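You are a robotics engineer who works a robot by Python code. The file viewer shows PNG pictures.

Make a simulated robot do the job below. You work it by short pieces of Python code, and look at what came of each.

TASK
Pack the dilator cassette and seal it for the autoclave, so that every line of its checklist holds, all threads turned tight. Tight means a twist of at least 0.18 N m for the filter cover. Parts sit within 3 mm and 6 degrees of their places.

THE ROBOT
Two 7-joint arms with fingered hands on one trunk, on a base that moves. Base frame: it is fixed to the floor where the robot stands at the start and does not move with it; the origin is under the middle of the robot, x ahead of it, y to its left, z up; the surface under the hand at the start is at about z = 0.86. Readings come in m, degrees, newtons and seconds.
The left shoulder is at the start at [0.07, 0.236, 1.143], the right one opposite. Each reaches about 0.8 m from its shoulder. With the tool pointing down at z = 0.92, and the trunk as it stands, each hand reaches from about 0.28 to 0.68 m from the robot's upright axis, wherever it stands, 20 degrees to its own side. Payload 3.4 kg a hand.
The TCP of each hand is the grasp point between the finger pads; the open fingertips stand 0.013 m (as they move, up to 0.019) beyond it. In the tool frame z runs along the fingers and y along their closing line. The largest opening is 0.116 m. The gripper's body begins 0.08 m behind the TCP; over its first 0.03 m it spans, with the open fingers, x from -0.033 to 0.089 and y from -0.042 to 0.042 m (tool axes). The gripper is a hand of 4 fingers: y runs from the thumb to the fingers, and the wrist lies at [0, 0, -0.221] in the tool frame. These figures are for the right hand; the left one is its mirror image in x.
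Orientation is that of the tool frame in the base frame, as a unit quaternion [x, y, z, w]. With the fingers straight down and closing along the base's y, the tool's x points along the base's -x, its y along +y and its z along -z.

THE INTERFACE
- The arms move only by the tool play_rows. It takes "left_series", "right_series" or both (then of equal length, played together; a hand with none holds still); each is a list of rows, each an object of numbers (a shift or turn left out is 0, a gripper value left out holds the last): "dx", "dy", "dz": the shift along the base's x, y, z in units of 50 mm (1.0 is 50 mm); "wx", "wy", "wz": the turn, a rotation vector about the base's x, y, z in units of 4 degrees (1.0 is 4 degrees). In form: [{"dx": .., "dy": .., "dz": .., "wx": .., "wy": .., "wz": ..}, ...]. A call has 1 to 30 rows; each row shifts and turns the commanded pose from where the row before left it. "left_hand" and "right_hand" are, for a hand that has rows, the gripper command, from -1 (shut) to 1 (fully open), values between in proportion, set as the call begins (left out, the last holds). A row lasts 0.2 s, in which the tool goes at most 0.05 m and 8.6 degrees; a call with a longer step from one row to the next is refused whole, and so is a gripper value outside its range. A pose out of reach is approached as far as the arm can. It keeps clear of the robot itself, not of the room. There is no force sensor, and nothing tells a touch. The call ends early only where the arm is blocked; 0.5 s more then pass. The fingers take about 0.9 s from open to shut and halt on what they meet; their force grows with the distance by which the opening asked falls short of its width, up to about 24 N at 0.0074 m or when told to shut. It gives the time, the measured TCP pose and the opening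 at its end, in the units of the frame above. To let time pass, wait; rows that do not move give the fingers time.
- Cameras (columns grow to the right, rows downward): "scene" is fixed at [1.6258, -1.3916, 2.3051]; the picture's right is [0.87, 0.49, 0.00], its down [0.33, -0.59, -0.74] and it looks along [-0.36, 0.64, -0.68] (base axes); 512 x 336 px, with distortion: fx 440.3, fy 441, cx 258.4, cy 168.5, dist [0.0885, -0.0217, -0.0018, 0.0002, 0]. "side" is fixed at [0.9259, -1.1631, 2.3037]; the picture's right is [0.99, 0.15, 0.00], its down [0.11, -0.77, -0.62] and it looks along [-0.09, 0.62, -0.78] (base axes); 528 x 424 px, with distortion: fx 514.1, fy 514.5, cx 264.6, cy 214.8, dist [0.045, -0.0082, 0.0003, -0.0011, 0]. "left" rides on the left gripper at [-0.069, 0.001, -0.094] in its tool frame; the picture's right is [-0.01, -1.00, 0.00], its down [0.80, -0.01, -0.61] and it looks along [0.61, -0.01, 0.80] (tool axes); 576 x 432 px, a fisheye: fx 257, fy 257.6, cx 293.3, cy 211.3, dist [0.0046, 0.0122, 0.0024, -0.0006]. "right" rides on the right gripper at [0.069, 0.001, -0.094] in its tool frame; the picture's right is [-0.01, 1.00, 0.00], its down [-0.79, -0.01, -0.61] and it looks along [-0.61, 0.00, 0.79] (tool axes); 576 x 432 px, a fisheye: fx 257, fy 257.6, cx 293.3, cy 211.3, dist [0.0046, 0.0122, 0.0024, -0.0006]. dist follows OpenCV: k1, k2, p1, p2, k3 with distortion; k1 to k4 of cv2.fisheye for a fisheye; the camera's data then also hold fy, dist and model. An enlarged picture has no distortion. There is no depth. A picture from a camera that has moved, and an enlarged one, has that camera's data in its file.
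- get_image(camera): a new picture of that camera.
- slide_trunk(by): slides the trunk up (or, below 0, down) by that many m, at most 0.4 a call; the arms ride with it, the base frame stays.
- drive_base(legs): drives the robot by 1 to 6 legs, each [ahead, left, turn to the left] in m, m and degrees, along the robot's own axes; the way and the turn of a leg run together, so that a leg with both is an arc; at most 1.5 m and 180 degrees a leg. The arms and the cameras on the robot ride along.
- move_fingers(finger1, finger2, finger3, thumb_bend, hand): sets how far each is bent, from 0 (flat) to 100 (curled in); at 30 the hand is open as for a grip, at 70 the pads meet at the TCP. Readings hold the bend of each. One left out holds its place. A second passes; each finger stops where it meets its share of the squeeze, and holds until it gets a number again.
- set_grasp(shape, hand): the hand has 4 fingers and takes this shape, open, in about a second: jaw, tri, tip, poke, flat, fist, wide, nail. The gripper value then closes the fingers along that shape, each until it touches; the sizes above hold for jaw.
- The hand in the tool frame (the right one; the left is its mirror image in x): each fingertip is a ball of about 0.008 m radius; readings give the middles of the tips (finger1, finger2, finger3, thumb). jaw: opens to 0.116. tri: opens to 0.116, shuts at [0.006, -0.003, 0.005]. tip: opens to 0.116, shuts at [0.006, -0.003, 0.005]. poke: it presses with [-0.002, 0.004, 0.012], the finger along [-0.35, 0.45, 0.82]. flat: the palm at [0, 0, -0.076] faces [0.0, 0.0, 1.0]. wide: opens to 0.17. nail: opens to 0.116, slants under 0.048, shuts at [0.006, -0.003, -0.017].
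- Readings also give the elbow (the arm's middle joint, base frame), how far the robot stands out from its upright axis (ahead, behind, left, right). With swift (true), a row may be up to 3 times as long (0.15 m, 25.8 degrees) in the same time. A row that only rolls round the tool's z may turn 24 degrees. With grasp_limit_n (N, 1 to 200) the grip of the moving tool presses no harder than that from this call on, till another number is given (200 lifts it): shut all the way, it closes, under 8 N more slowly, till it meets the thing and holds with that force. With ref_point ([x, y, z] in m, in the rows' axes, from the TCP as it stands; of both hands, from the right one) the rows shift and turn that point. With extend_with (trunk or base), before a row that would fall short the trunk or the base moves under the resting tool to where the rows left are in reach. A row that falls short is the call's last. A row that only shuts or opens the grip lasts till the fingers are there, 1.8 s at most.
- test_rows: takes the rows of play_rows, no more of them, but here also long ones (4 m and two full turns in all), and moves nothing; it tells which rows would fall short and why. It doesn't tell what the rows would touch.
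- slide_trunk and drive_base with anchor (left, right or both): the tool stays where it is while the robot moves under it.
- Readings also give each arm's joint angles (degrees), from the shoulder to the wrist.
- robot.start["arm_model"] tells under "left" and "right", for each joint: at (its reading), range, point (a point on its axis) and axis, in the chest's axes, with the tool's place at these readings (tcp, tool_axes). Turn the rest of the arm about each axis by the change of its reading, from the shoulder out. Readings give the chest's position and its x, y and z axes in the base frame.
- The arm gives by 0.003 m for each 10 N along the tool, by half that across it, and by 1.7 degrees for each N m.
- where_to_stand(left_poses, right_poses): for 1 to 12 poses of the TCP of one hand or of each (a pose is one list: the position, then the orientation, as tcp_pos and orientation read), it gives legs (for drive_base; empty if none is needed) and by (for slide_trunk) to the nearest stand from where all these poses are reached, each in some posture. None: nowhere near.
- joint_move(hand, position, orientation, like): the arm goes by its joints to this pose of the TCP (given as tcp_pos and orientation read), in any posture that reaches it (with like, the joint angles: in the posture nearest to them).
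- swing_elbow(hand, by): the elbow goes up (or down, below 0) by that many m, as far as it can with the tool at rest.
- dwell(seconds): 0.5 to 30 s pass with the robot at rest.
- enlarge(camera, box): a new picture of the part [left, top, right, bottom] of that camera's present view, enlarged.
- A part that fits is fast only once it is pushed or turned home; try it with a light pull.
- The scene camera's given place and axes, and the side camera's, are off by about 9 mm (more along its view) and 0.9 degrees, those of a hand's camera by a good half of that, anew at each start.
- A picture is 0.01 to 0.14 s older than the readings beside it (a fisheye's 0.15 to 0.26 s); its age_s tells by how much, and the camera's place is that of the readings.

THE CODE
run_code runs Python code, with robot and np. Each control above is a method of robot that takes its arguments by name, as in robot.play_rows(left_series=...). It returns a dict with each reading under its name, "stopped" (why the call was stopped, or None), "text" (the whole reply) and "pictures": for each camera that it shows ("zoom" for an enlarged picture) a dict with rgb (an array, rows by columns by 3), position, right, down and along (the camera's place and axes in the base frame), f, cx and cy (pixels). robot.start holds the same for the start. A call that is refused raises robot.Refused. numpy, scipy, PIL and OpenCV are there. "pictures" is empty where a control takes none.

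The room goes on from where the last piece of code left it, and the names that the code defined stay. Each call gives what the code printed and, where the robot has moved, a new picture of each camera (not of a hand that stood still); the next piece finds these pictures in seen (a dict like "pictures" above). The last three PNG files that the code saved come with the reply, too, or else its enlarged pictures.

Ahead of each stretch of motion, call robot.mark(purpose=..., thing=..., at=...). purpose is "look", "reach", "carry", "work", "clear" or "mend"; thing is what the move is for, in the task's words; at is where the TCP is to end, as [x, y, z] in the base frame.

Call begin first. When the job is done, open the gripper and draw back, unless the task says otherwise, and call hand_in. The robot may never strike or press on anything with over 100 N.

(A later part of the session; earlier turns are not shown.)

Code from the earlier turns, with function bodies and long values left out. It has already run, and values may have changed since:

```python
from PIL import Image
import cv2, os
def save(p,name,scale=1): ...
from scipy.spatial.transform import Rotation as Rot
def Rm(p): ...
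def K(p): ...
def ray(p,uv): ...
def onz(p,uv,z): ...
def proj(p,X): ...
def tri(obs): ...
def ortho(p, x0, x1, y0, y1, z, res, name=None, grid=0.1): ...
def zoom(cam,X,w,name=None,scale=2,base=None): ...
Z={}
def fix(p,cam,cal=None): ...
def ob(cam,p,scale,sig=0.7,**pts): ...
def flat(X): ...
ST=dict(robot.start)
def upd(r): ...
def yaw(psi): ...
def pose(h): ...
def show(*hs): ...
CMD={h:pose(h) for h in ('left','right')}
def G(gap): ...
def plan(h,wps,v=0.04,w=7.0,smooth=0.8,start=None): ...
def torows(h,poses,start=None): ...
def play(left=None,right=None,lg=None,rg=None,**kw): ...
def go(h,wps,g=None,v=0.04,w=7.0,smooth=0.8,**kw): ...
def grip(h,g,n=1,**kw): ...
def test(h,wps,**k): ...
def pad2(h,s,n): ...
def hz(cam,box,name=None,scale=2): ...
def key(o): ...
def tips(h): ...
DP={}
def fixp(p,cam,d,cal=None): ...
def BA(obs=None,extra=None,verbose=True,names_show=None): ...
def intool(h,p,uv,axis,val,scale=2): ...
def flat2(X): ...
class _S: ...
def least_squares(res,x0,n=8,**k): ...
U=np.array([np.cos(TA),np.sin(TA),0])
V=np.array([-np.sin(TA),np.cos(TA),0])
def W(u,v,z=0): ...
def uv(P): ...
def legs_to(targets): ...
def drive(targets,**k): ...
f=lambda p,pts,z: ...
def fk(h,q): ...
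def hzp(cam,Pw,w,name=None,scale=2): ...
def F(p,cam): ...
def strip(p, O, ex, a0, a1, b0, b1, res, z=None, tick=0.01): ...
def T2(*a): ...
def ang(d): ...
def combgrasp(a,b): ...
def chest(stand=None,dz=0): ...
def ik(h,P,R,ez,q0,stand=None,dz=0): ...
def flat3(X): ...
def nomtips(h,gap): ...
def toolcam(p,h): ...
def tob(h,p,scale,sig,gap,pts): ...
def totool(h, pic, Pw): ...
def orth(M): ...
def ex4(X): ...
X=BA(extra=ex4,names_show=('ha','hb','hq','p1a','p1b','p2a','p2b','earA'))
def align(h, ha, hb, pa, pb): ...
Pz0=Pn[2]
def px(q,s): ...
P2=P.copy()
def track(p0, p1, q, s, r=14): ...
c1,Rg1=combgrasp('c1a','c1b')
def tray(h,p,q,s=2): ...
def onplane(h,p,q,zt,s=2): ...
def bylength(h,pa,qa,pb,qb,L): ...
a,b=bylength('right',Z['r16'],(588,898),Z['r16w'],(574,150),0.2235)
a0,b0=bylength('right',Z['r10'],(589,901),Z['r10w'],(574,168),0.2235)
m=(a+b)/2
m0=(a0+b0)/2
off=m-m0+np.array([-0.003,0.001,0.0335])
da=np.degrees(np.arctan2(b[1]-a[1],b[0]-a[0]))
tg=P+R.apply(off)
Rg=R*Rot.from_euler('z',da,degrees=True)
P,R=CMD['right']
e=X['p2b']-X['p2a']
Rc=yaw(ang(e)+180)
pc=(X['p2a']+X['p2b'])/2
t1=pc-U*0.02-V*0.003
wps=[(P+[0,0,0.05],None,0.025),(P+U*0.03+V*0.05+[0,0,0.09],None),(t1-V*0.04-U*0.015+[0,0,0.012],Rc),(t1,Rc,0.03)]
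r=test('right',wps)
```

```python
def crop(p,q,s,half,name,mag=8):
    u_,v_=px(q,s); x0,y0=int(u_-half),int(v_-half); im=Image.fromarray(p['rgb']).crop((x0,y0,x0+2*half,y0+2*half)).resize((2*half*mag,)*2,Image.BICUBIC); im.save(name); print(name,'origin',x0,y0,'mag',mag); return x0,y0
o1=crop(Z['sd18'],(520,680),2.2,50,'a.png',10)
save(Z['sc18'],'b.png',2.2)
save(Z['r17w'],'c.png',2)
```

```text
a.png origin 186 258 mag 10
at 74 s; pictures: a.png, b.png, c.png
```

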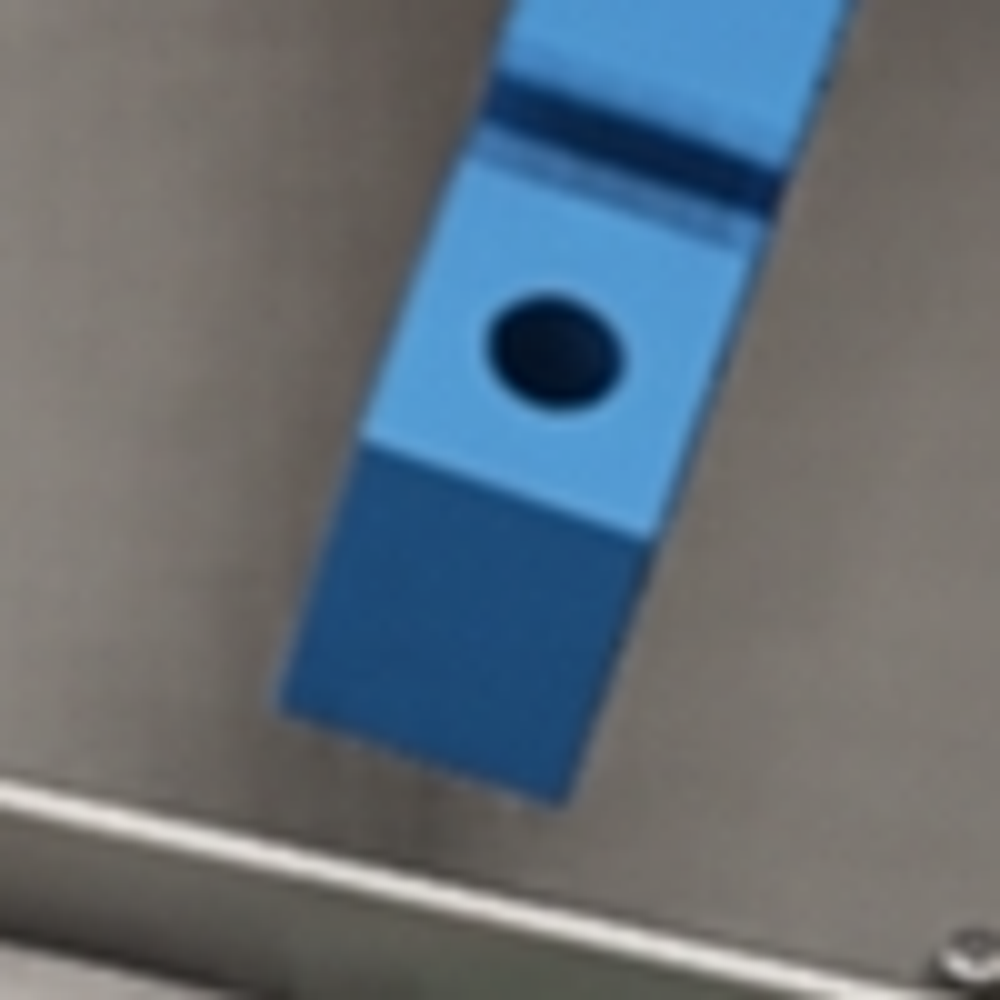

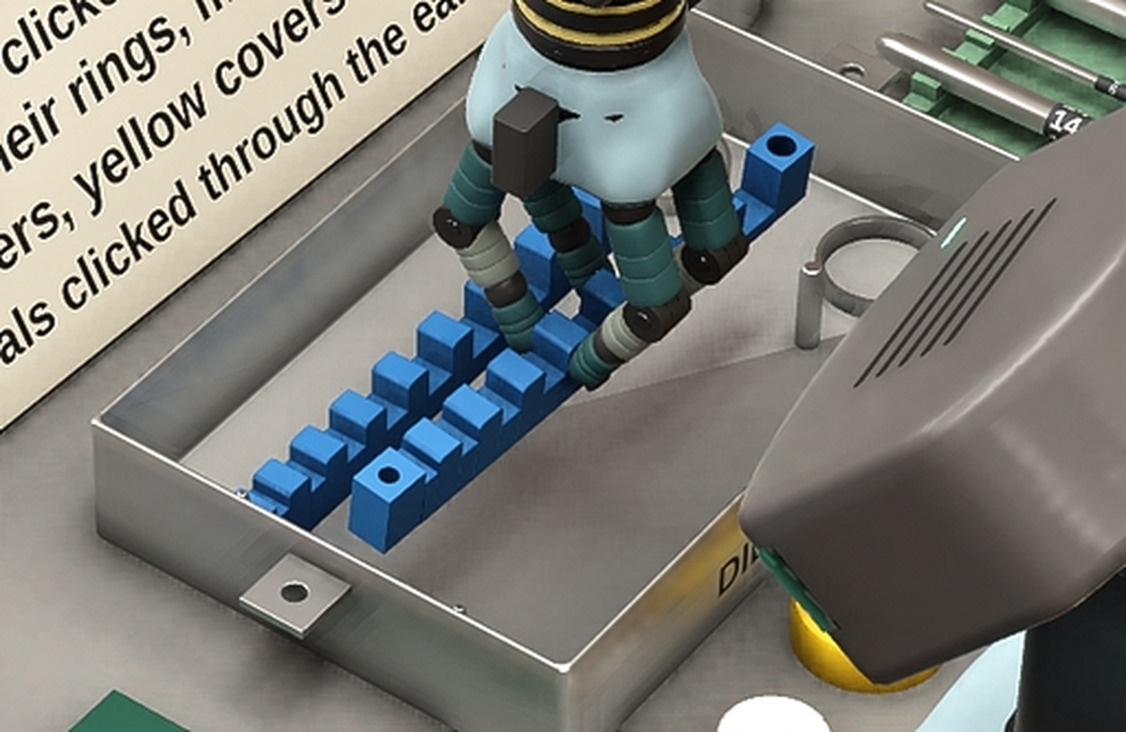

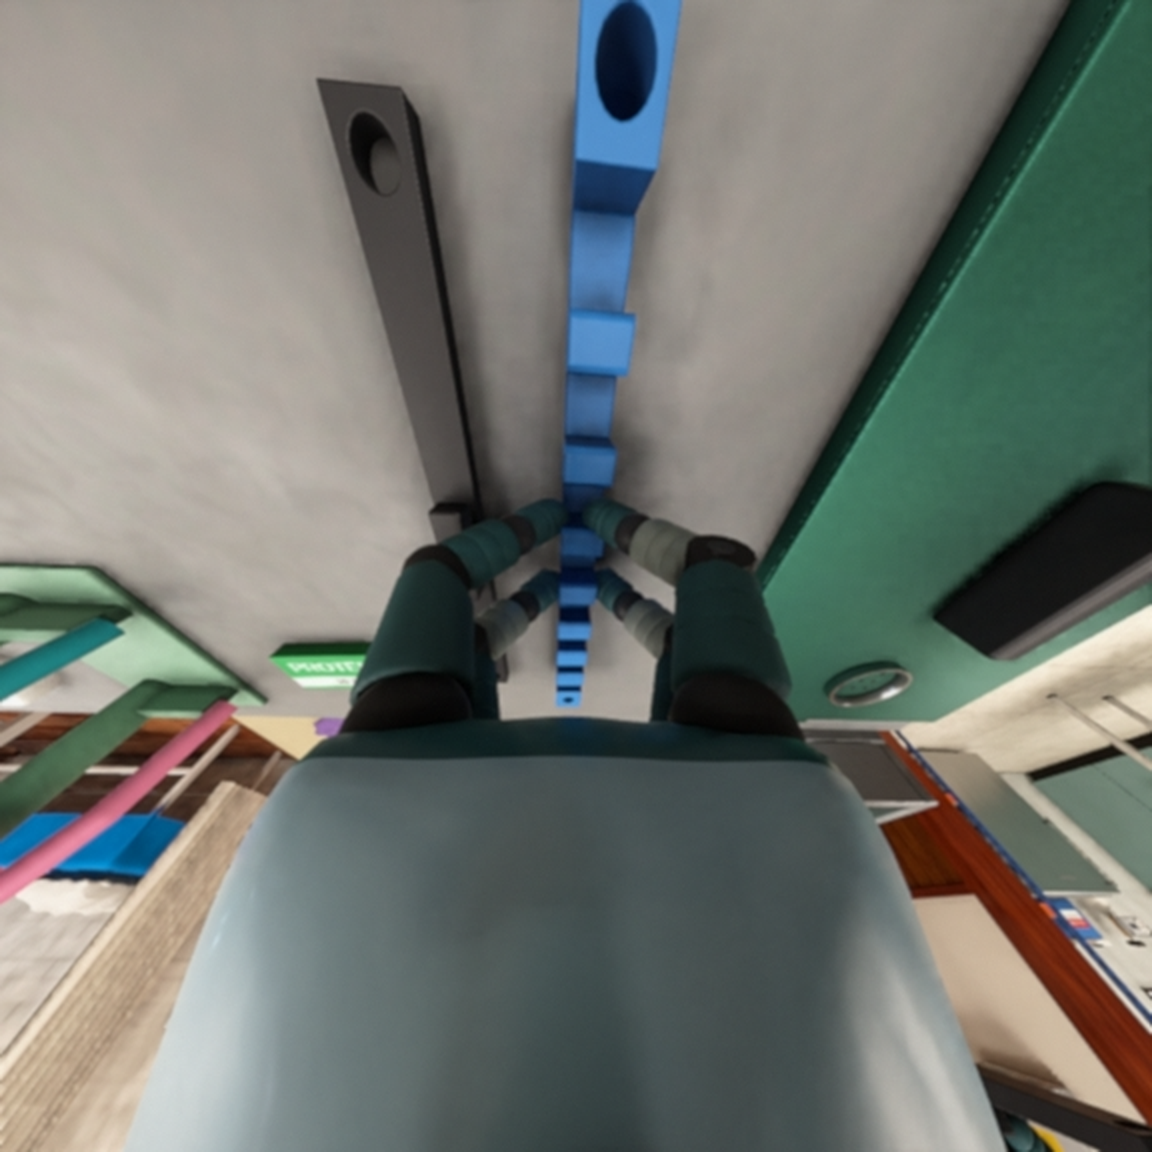

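```python
def locate(h,obs,sp=0.0015,sr=0.002):
    """refine one hand picture's pose on known points; obs: (picture, q, scale, world point)"""
    def res(d): return np.r_[np.concatenate([(proj(fixp(p,h,d),Pw)[0]-px(q,s))/0.7 for p,q,s,Pw in obs]),d[:3]/sr,d[3:]/sp]
    d=least_squares(res,np.zeros(6)).x; p=obs[0][0]; DP[(h,)+tuple(np.round(p['position'],4))]=d
    print('located',np.degrees(d[:3]).round(2),(d[3:]*1000).round(1),'res px',(res(d)[:-6]*.7).round(1))
def fitmodel(obs,P0,R0):
    """obs: (cam, picture, pixel, model point)"""
    def res(x):
        R=Rot.from_rotvec(x[:3])*R0
        return np.concatenate([proj(F(p,c),x[3:]+R.apply(m))[0]-q for c,p,q,m in obs])
    x=least_squares(res,np.r_[0,0,0,P0]).x; print('res',res(x).round(1))
    return x[3:],Rot.from_rotvec(x[:3])*R0
locate('right',[(Z['r18w'],(356,199),2,X['p1b']),(Z['r18'],(816,374),2,X['p2a'])])
mm=lambda *a:np.array(a)/1000
cs=lambda q:np.array(o1)+px(q,10)
# comb frame: x to the wide hole (+v), y = -u, z up
obs=[('side',Z['sd18'],cs((556,351)),mm(-111.75,0,0)),('side',Z['sd18'],cs((360,438)),mm(-121,8.6,0)),('side',Z['sd18'],cs((652,543)),mm(-121,-8.6,0)),
     ('side',Z['sd18'],cs((275,712)),mm(-121,8.6,-27)),('side',Z['sd18'],cs((567,810)),mm(-121,-8.6,-27)),
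     ('scene',Z['sc18'],px((388,475),2.2),mm(-111.75,0,0)),('scene',Z['sc18'],px((782,145),2.2),mm(111.75,0,0)),('scene',Z['sc18'],px((384,552),2.2),mm(-121,-8.6,-27)),('scene',Z['sc18'],px((348,530),2.2),mm(-121,8.6,-27)),
     ('right',Z['r18'],px((543,893),2),mm(-111.75,0,0)),('right',Z['r18'],px((442,955),2),mm(-121,8.6,0)),('right',Z['r18'],px((634,940),2),mm(-121,-8.6,0)),
     ('right',Z['r18w'],px((622,62),2),mm(111.75,0,0)),('right',Z['r18w'],px((572,158),2),mm(101.6,8.6,0)),('right',Z['r18w'],px((653,169),2),mm(101.6,-8.6,0)),
     ('right',Z['r18w'],px((566,207),2),mm(101.6,8.6,-20.7)),('right',Z['r18w'],px((628,213),2),mm(101.6,-8.6,-20.7))]
Rt=Rot.from_euler('z',ang(X['p2b']-X['p2a']),degrees=True)
Pc,Rcb=fitmodel(obs,W(0.968,0.09,0.955),Rt)
print(uv(Pc),'yaw,pitch,roll',(Rt.inv()*Rcb).as_euler('ZYX',degrees=True))
print(uv(Pc+Rcb.apply(mm(-111.75,0,-27))),uv(Pc+Rcb.apply(mm(111.75,0,-27))))
```

```text
located [ 0.04 -0.    0.02] [ 0.4  1.  -0.6] res px [-0.1  0.   0.  -0.1]
res [ 0.1  0.3 -0.2 -0.4  0.9 -0.3 -0.1 -1.4  0.6 -0.7  0.8  0.   0.1 -1.9  1.   0.7  0.2 -1.1 -0.3  0.6 -1.5 -0.5  1.3 -0.6 -0.   0.3 -1.   0.6  1.6  1.2 -1.4
 -0.6  0.9  0.5]
[0.9677 0.089  0.9578] yaw,pitch,roll [-3.453  -1.6094  6.0956]
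[ 0.9585 -0.0216  0.9278] [0.9712 0.2014 0.9341]
at 74 s; pictures: none, as the robot has not moved
```

```python
def retarget(h,Pobj,Robj,Pt,Rt_):
    P,R=CMD[h]; D=Rt_*Robj.inv(); return Pt+D.apply(P-Pobj),D*R
Pt=(X['p2a']+X['p2b'])/2+[0,0,0.030]
Pn,Rn=retarget('right',Pc,Rcb,Pt,Rt); print(uv(Pn))
go('right',[(Pn+[0,0,0.020],Rn,0.02),(Pn,None,0.012)],smooth=0.6,w=4)
Z['sd19']=hzp('side',W(0.96,0.06,0.92),88,'a.png',2.2); Z['sc19']=hzp('scene',W(0.96,0.09,0.92),86,'b.png',2.2); Z['r19w']=hz('right',[0,100,130,300],'c.png'); Z['r19']=hz('right',[233,230,353,340])
```

```text
[0.9886 0.095  0.9249]
  right at [ 0.9919 -0.0401  0.9232] err mm [-0.4 -0.1 -1.7] deg [ 0.07 -0.09  0.12] gap 0.0124
at 76 s; pictures: scene, right, side, a.png, b.png, c.png
```

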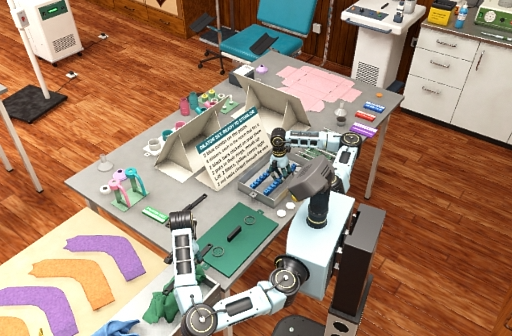

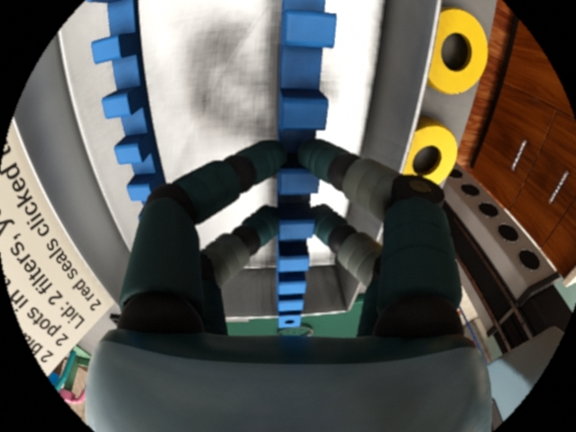

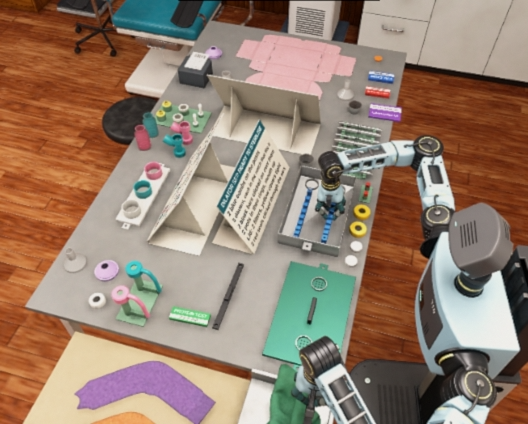

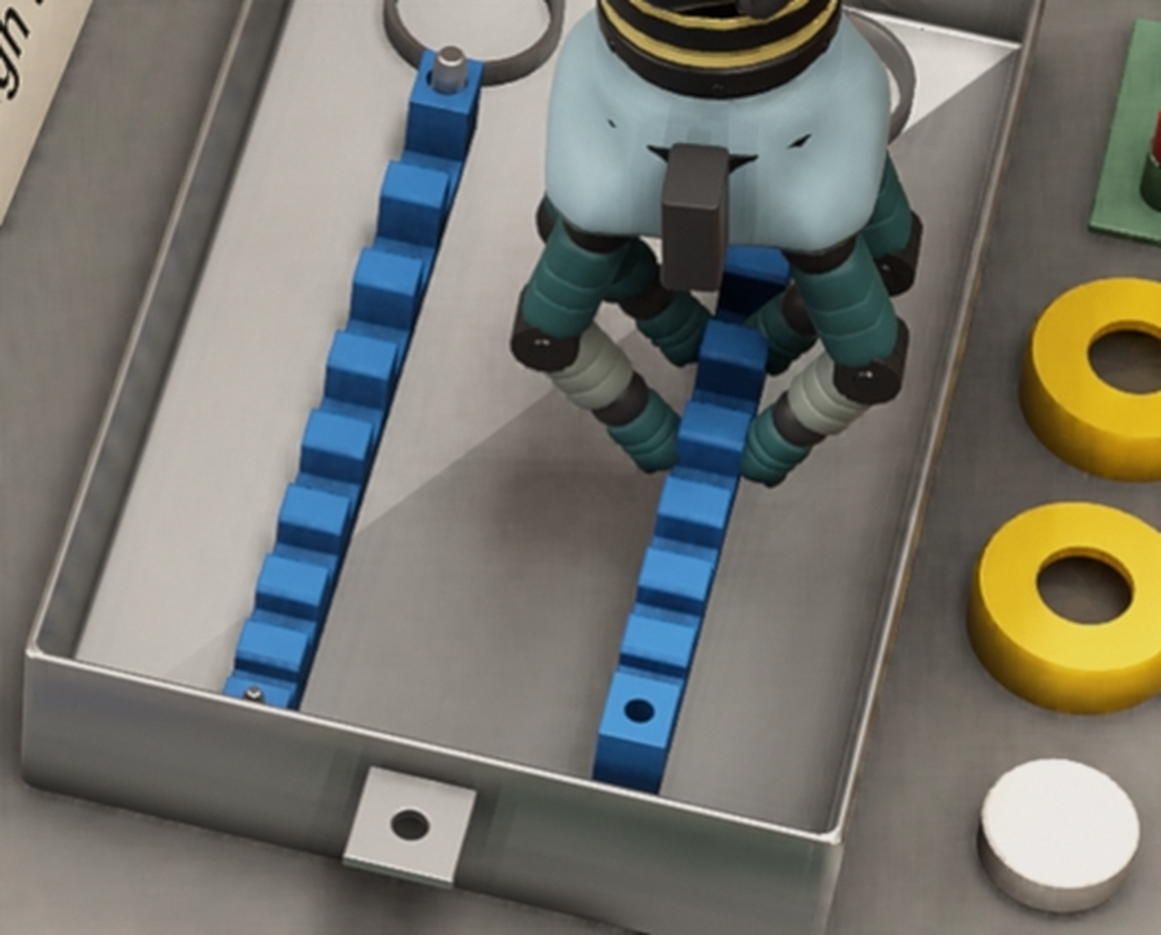

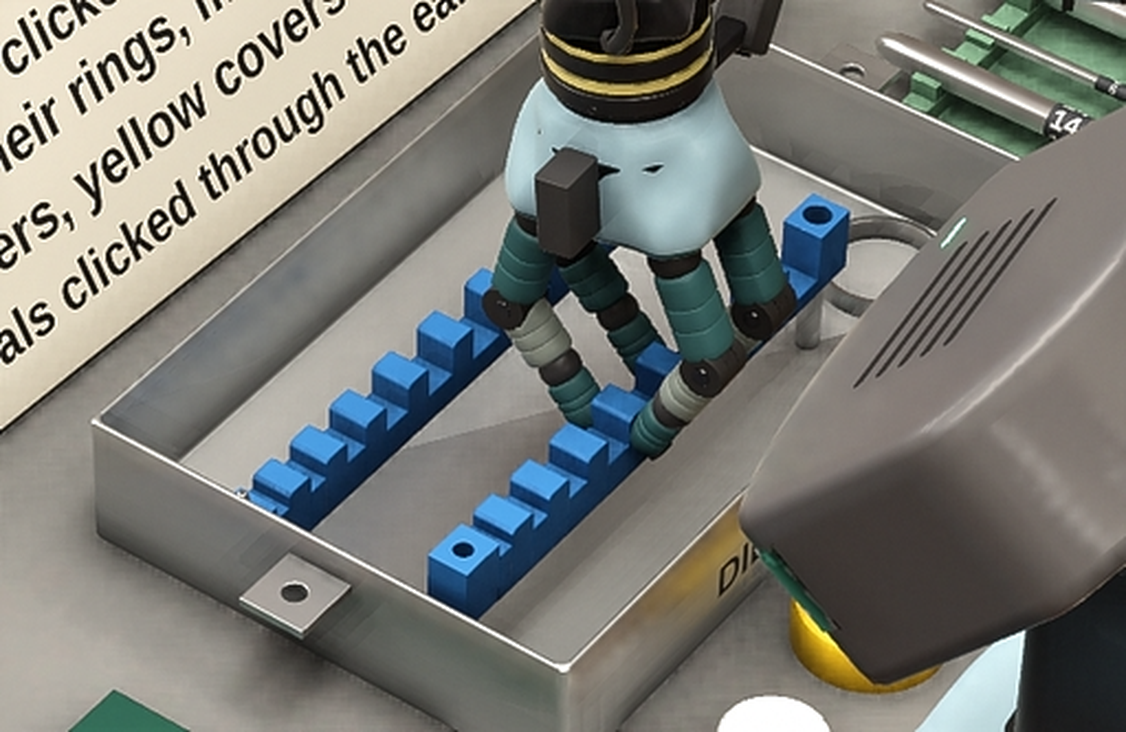

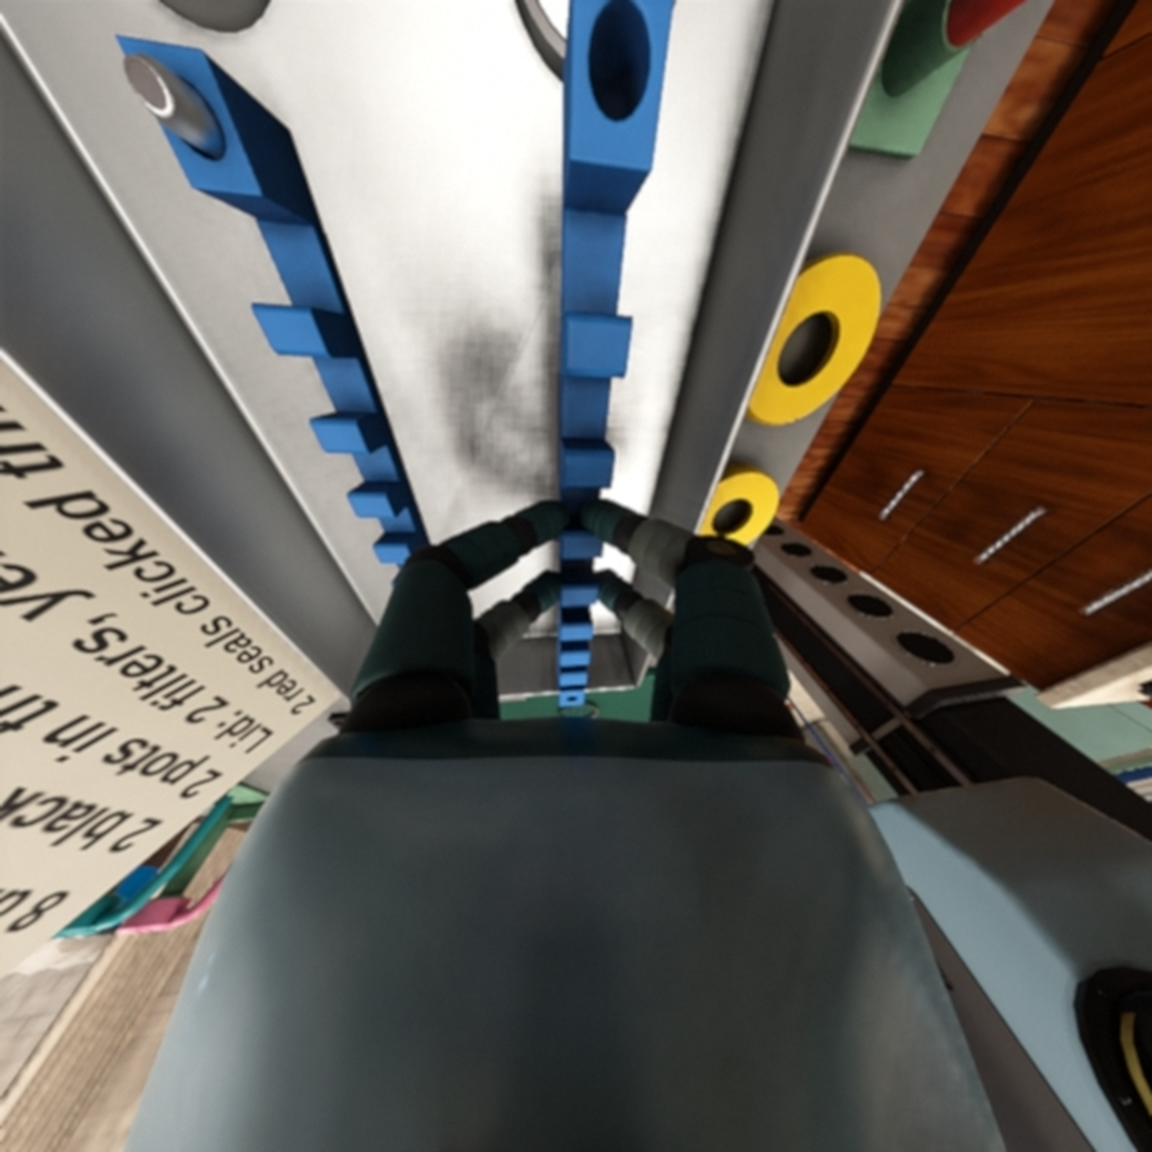

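```python
locate('right',[(Z['r19w'],(145,84),2,X['p1b'])])
obs=[('side',Z['sd19'],px((639,710),2.2),mm(-111.75,0,0)),('side',Z['sd19'],px((600,733),2.2),mm(-121,8.6,0)),('side',Z['sd19'],px((666,748),2.2),mm(-121,-8.6,0)),
     ('scene',Z['sc19'],px((463,549),2.2),mm(-111.75,0,0)),('scene',Z['sc19'],px((817,214),2.2),mm(111.75,0,0)),
     ('right',Z['r19w'],px((571,697),2),mm(-111.75,0,0)),
     ('right',Z['r19w'],px((619,63),2),mm(111.75,0,0)),('right',Z['r19w'],px((570,159),2),mm(101.6,8.6,0)),('right',Z['r19w'],px((651,170),2),mm(101.6,-8.6,0)),
     ('right',Z['r19w'],px((565,208),2),mm(101.6,8.6,-20.7)),('right',Z['r19w'],px((626,214),2),mm(101.6,-8.6,-20.7))]
Pc,Rcb=fitmodel(obs,Pt,Rt)
print(uv(Pc),'yaw,pitch,roll',(Rt.inv()*Rcb).as_euler('ZYX',degrees=True))
print(uv(Pc+Rcb.apply(mm(-111.75,0,-27))),uv(Pc+Rcb.apply(mm(111.75,0,-27))),'posts',uv(X['p2a']),uv(X['p2b']))
print('a tri',T2(('side',Z['sd19'],2.2,(639,710)),('scene',Z['sc19'],2.2,(463,549))), 'b',uv(onz(F(Z['sc19'],'scene'),px((817,214),2.2),Pt[2])))
```

```text
located [-0.01  0.01  0.01] [-0.6 -1.1 -0. ] res px [-0.   0.1]
res [ 0.3  0.6 -0.9 -0.2  0.1 -0.  -0.   0.4  0.1  1.   0.8  1.6 -0.2  0.6 -0.8 -0.3  1.  -0.2 -1.1 -0.7  1.1  0. ]
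[0.9891 0.0936 0.9302] yaw,pitch,roll [ 0.1573  0.8815 -0.5106]
[ 0.99   -0.0185  0.9049] [0.9887 0.2049 0.9015] posts [ 0.9881 -0.0181  0.9027] [0.9874 0.2053 0.9026]
a tri (array([ 0.9895, -0.0177,  0.9319]), array([0., 0.])) b [0.9901 0.2021 0.9327]
at 76 s; pictures: none, as the robot has not moved
```

```python
Pt2=(X['p2a']+X['p2b'])/2; Pt2[2]=Pc[2]
Pn,Rn=retarget('right',Pc,Rcb,Pt2+U*0.0001,Rt)
zc=Pc[2]; Pn2=Pn.copy()
go('right',[(Pn,Rn,0.004),(Pn-[0,0,0.012],None,0.006)],smooth=0.4)
Z['sd20']=hzp('side',W(0.96,0.06,0.92),88,'a.png',2.2); Z['sc20']=hzp('scene',W(0.96,0.09,0.92),86,'b.png',2.2); Z['r20w']=hz('right',[0,100,130,300],'c.png')
```

```text
right at [ 0.9895 -0.0401  0.9121] err mm [-1.6 -0.3 -0.8] deg [-0.02 -0.03 -0.17] gap 0.0123
at 77 s; pictures: scene, right, side, a.png, b.png, c.png
```

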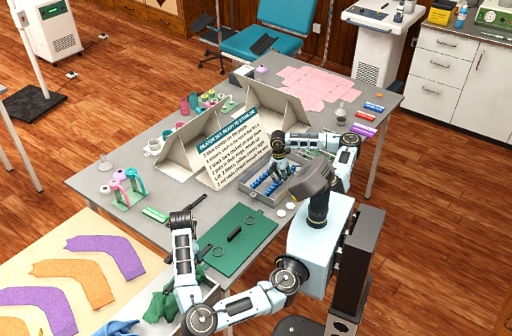

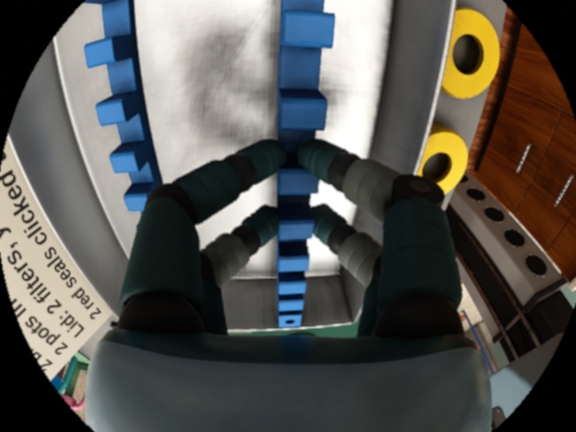

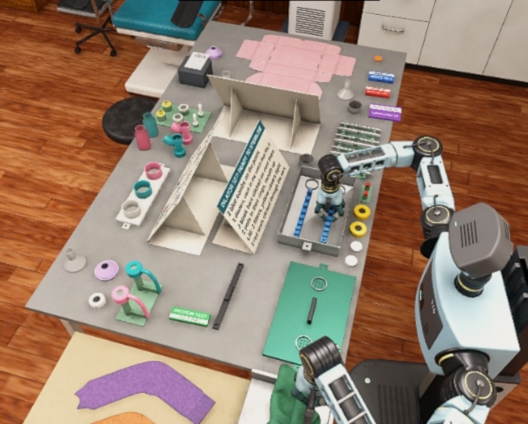

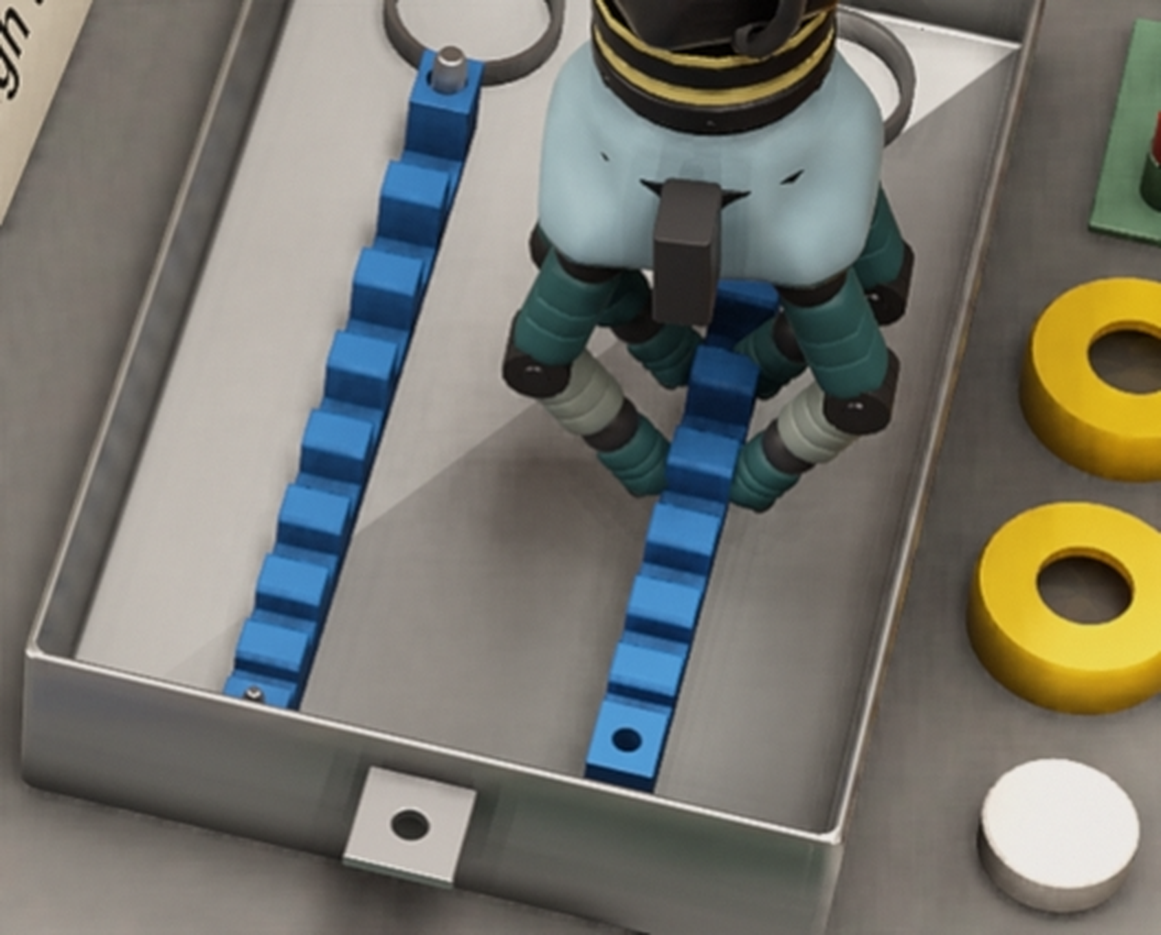

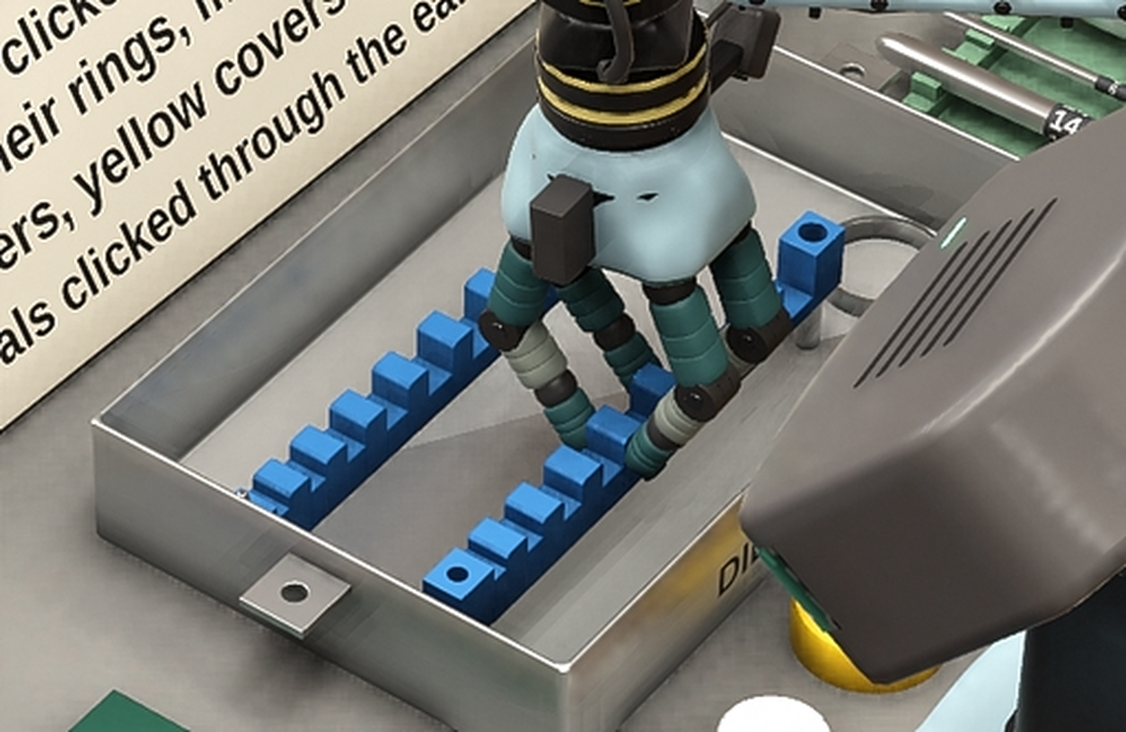

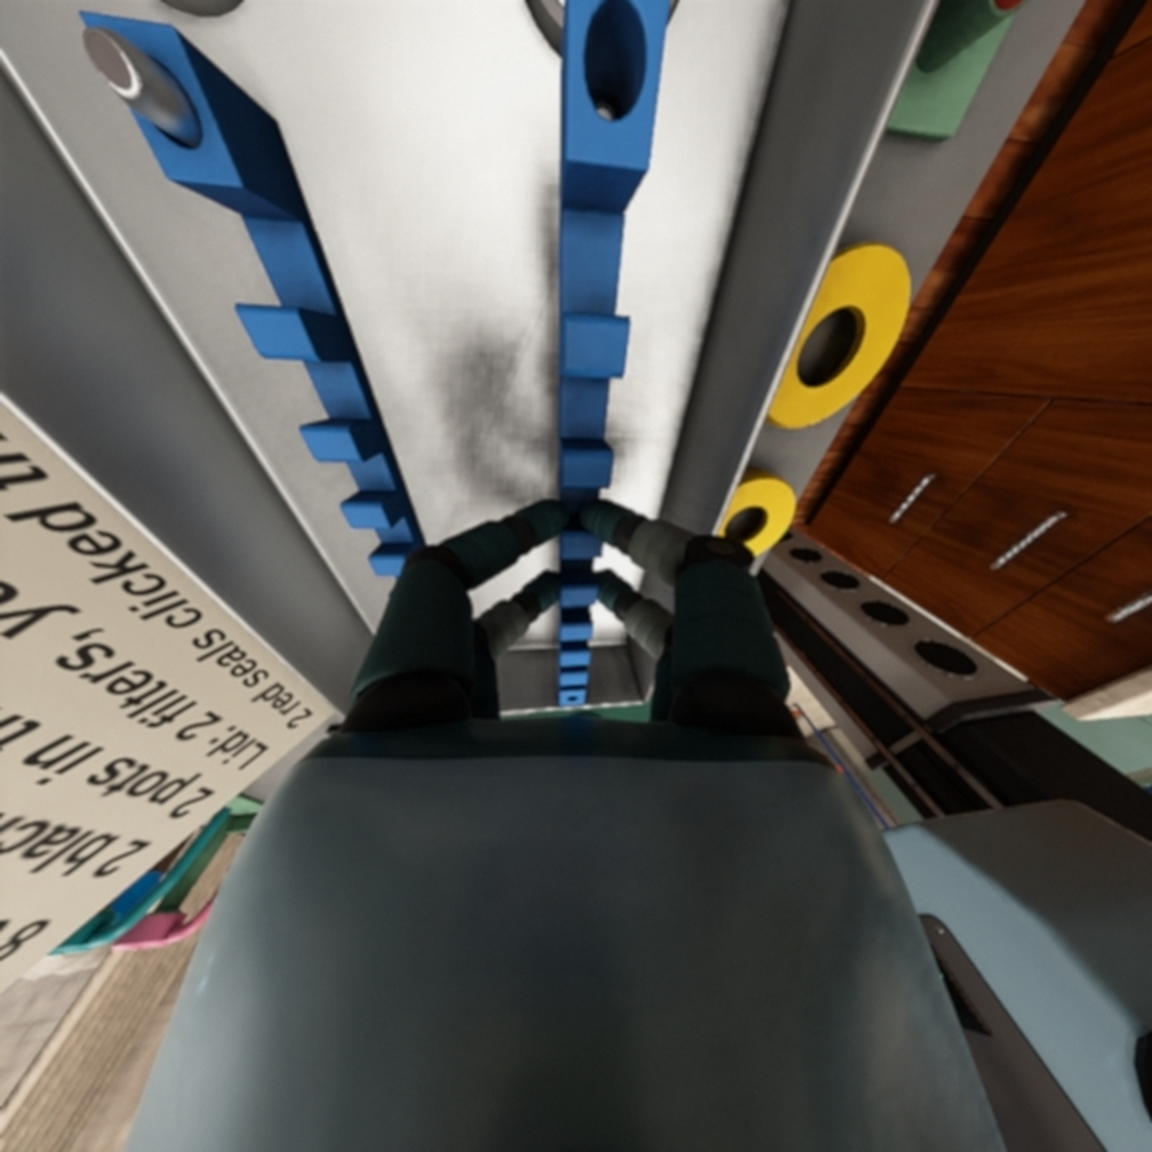

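```python
Pd=Pn2-[0,0,zc-0.8915+0.0012]
go('right',[(Pd,None,0.010)],smooth=0.6)
a=hzp('scene',W(0.96,0.09,0.92),86,'a.png',2.2)
robot.mark(purpose='clear',thing='second blue comb',at=[float(Pd[0]),float(Pd[1]),1.0])
grip('right',G(0.024))
RDIL=yaw(180-7.8)
# where the hand must be now, so that the drive to the next stand brings it over the rack
def carried(stand,Pw,Rw):
    b=ST['robot x, y, heading']; C0=Rot.from_euler('z',b[2],degrees=True); C1=Rot.from_euler('z',stand[2]-7.8,degrees=True)
    return np.array([b[0],b[1],0])+(C0*C1.inv()).apply(Pw-W(stand[0],stand[1])),C0*C1.inv()*Rw
SB=(1.37,0.10,168)
Pw,Rw=carried(SB,W(1.01,0.43,1.0),RDIL); print(uv(Pw))
wps=[(Pd+[0,0,0.055],None,0.025),(Pw,Rw)]
r=test('right',wps)
if 'every row' in r['text']: go('right',wps,w=8); show()
Z['sd21']=hzp('side',W(0.95,0.12,0.9),100,'b.png',2.2)
```

```text
right at [ 0.9931 -0.0394  0.8857] err mm [2.  0.4 0.7] deg [-0.03 -0.03 -0.01] gap 0.0124
  right at [ 0.991  -0.0401  0.885 ] err mm [-0.1 -0.3  0. ] deg [ 0.05 -0.11  0.08] gap 0.0217
[ 0.963  -0.1021  1.    ]
every row is in reach
right fingertips at the last pose, as now bent (base frame): [[0.962, -0.241, 0.996], [0.927, -0.255, 0.994], [0.917, -0.219, 0.994], [0.954, -0.211, 0.996]]
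  right at [ 0.94   -0.2334  1.    ] err mm [-0.3 -1.6 -0. ] deg [ 0.27 -0.31 -0.02] gap 0.0245
left [ 0.9787 -0.7163  1.0592] ypr [-94.78   0.16  -0.17] gap 0.0095 q [98.3, 60.2, -74.1, 112.7, -76.8, 109.3, 46.8] elbow [1.1788, -0.9193, 1.1715]
right [ 0.94   -0.2334  1.    ] ypr [-164.02    0.37   -0.18] gap 0.0245 q [83.6, 61.1, -68.1, 115.6, -85.8, 106.3, 132.4] elbow [1.1183, -0.0003, 1.1371]
base [1.3773, -0.4498, -176.0] chest [1.3722, -0.4477, 1.1441] t 83.1
at 83 s; pictures: scene, right, side, a.png, b.png
```

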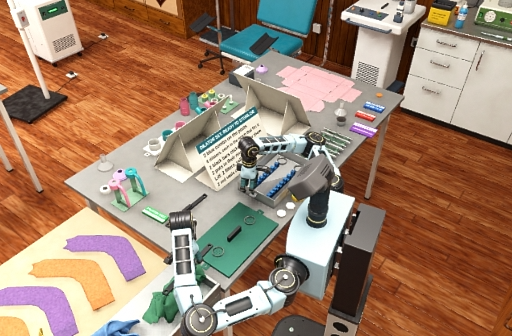

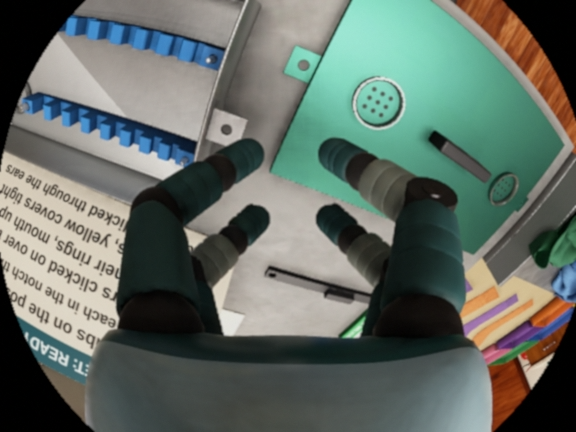

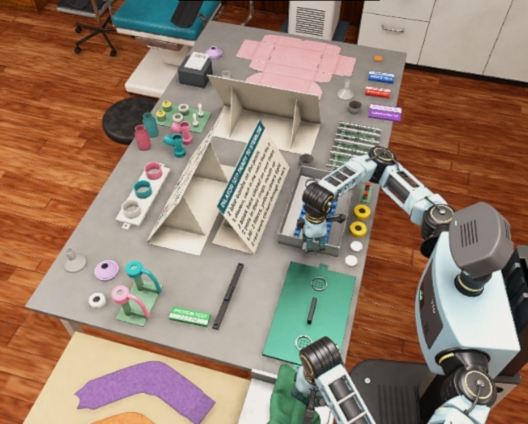

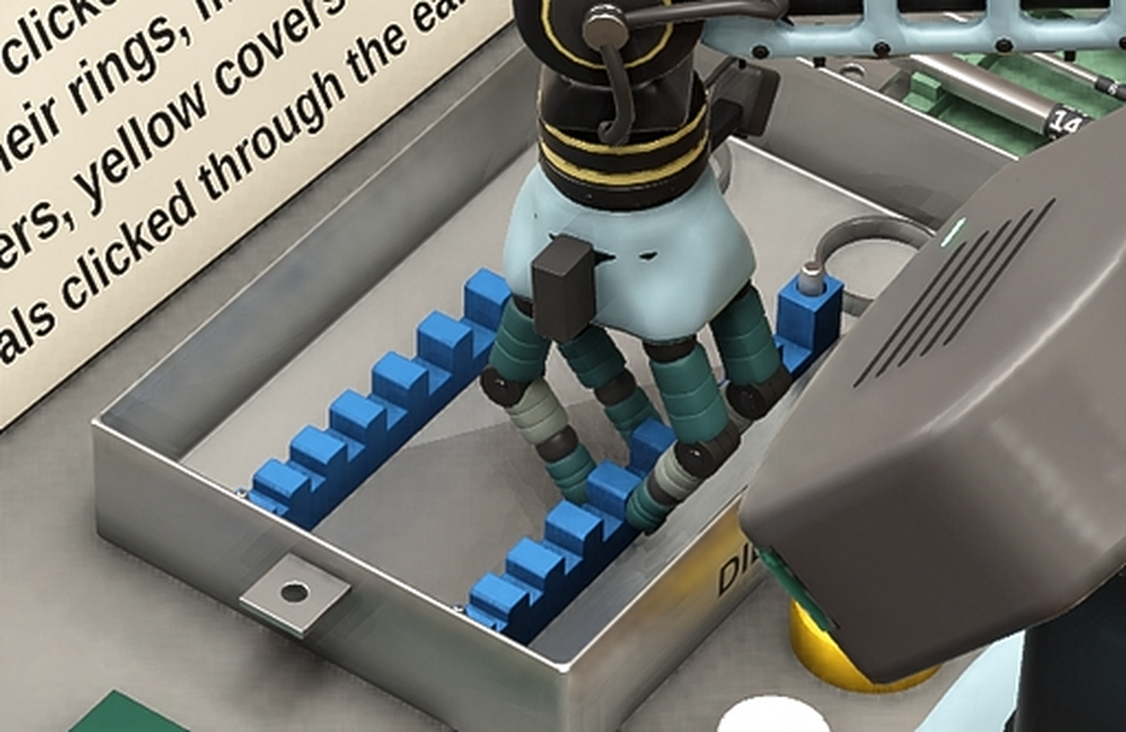

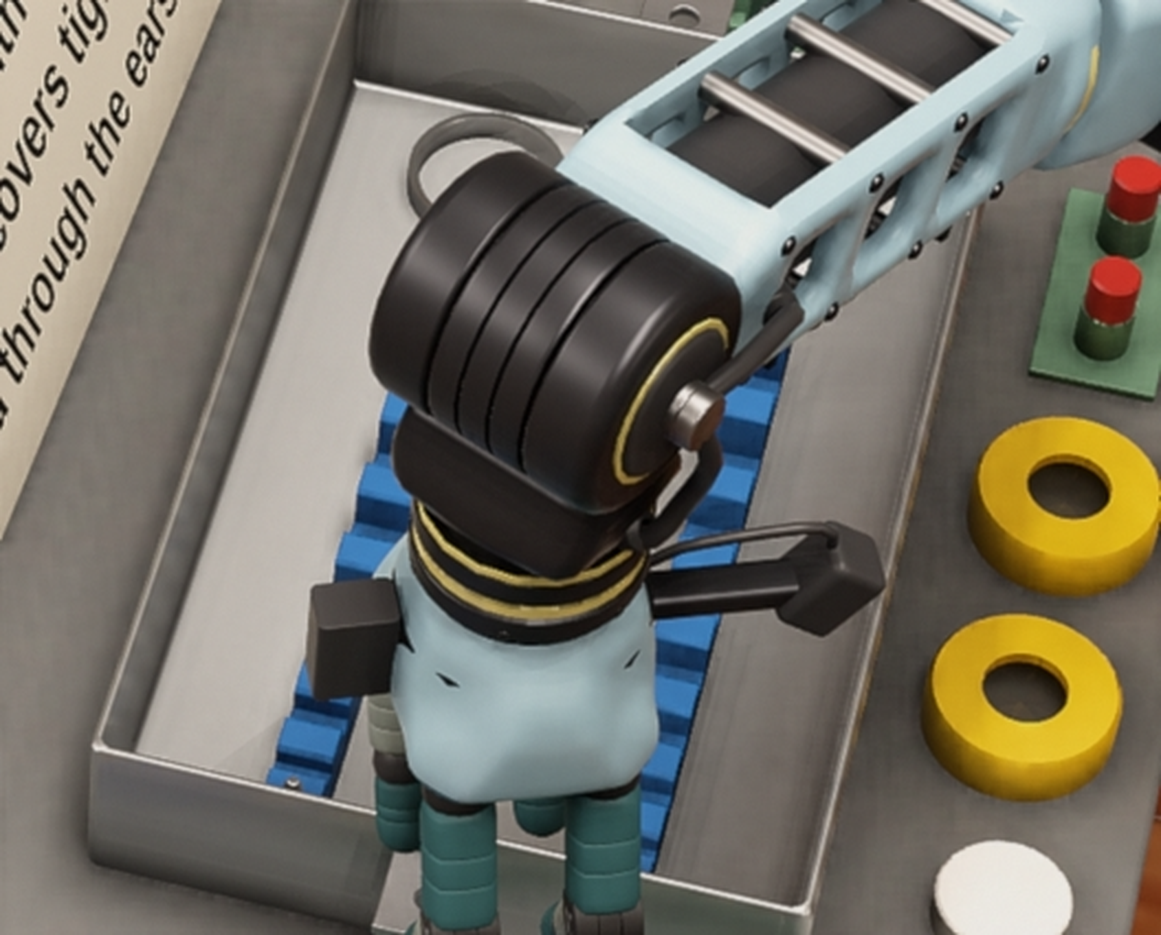

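```python
Z['r21a']=hz('right',[270,30,430,160],'a.png'); Z['r21b']=hz('right',[120,30,270,190],'b.png')
robot.mark(purpose='reach',thing='dilator 6',at=[float(x) for x in W(1.01,0.43,1.0)])
drive([SB]); show()
print(uv(pose('left')[0]),uv(pose('right')[0]))
Z['r22']=hz('right',[60,0,420,300],'c.png')
```

```text
[[0.0566, -0.3612, -23.8]]
base uv [1.3734 0.1042 0.    ] 167.3 [0.471, 0.263, 0.528, 0.535]
left [ 0.9009 -0.1623  1.0599] ypr [-119.07    0.16   -0.04] gap 0.0095 q [98.3, 60.1, -74.1, 112.6, -76.8, 109.3, 46.8] elbow [0.9982, -0.4299, 1.1753]
right [1.0639 0.294  1.0006] ypr [171.74   0.02   0.23] gap 0.0245 q [83.5, 61.4, -67.9, 115.7, -85.7, 105.9, 132.1] elbow [1.3239, 0.4324, 1.1394]
base [1.3748, -0.0832, 159.5] chest [1.3696, -0.08, 1.1427] t 85.9
[ 0.9146 -0.0385  1.0599] [1.0142 0.4357 1.0006]
at 86 s; pictures: scene, right, left, side, a.png, b.png, c.png
```

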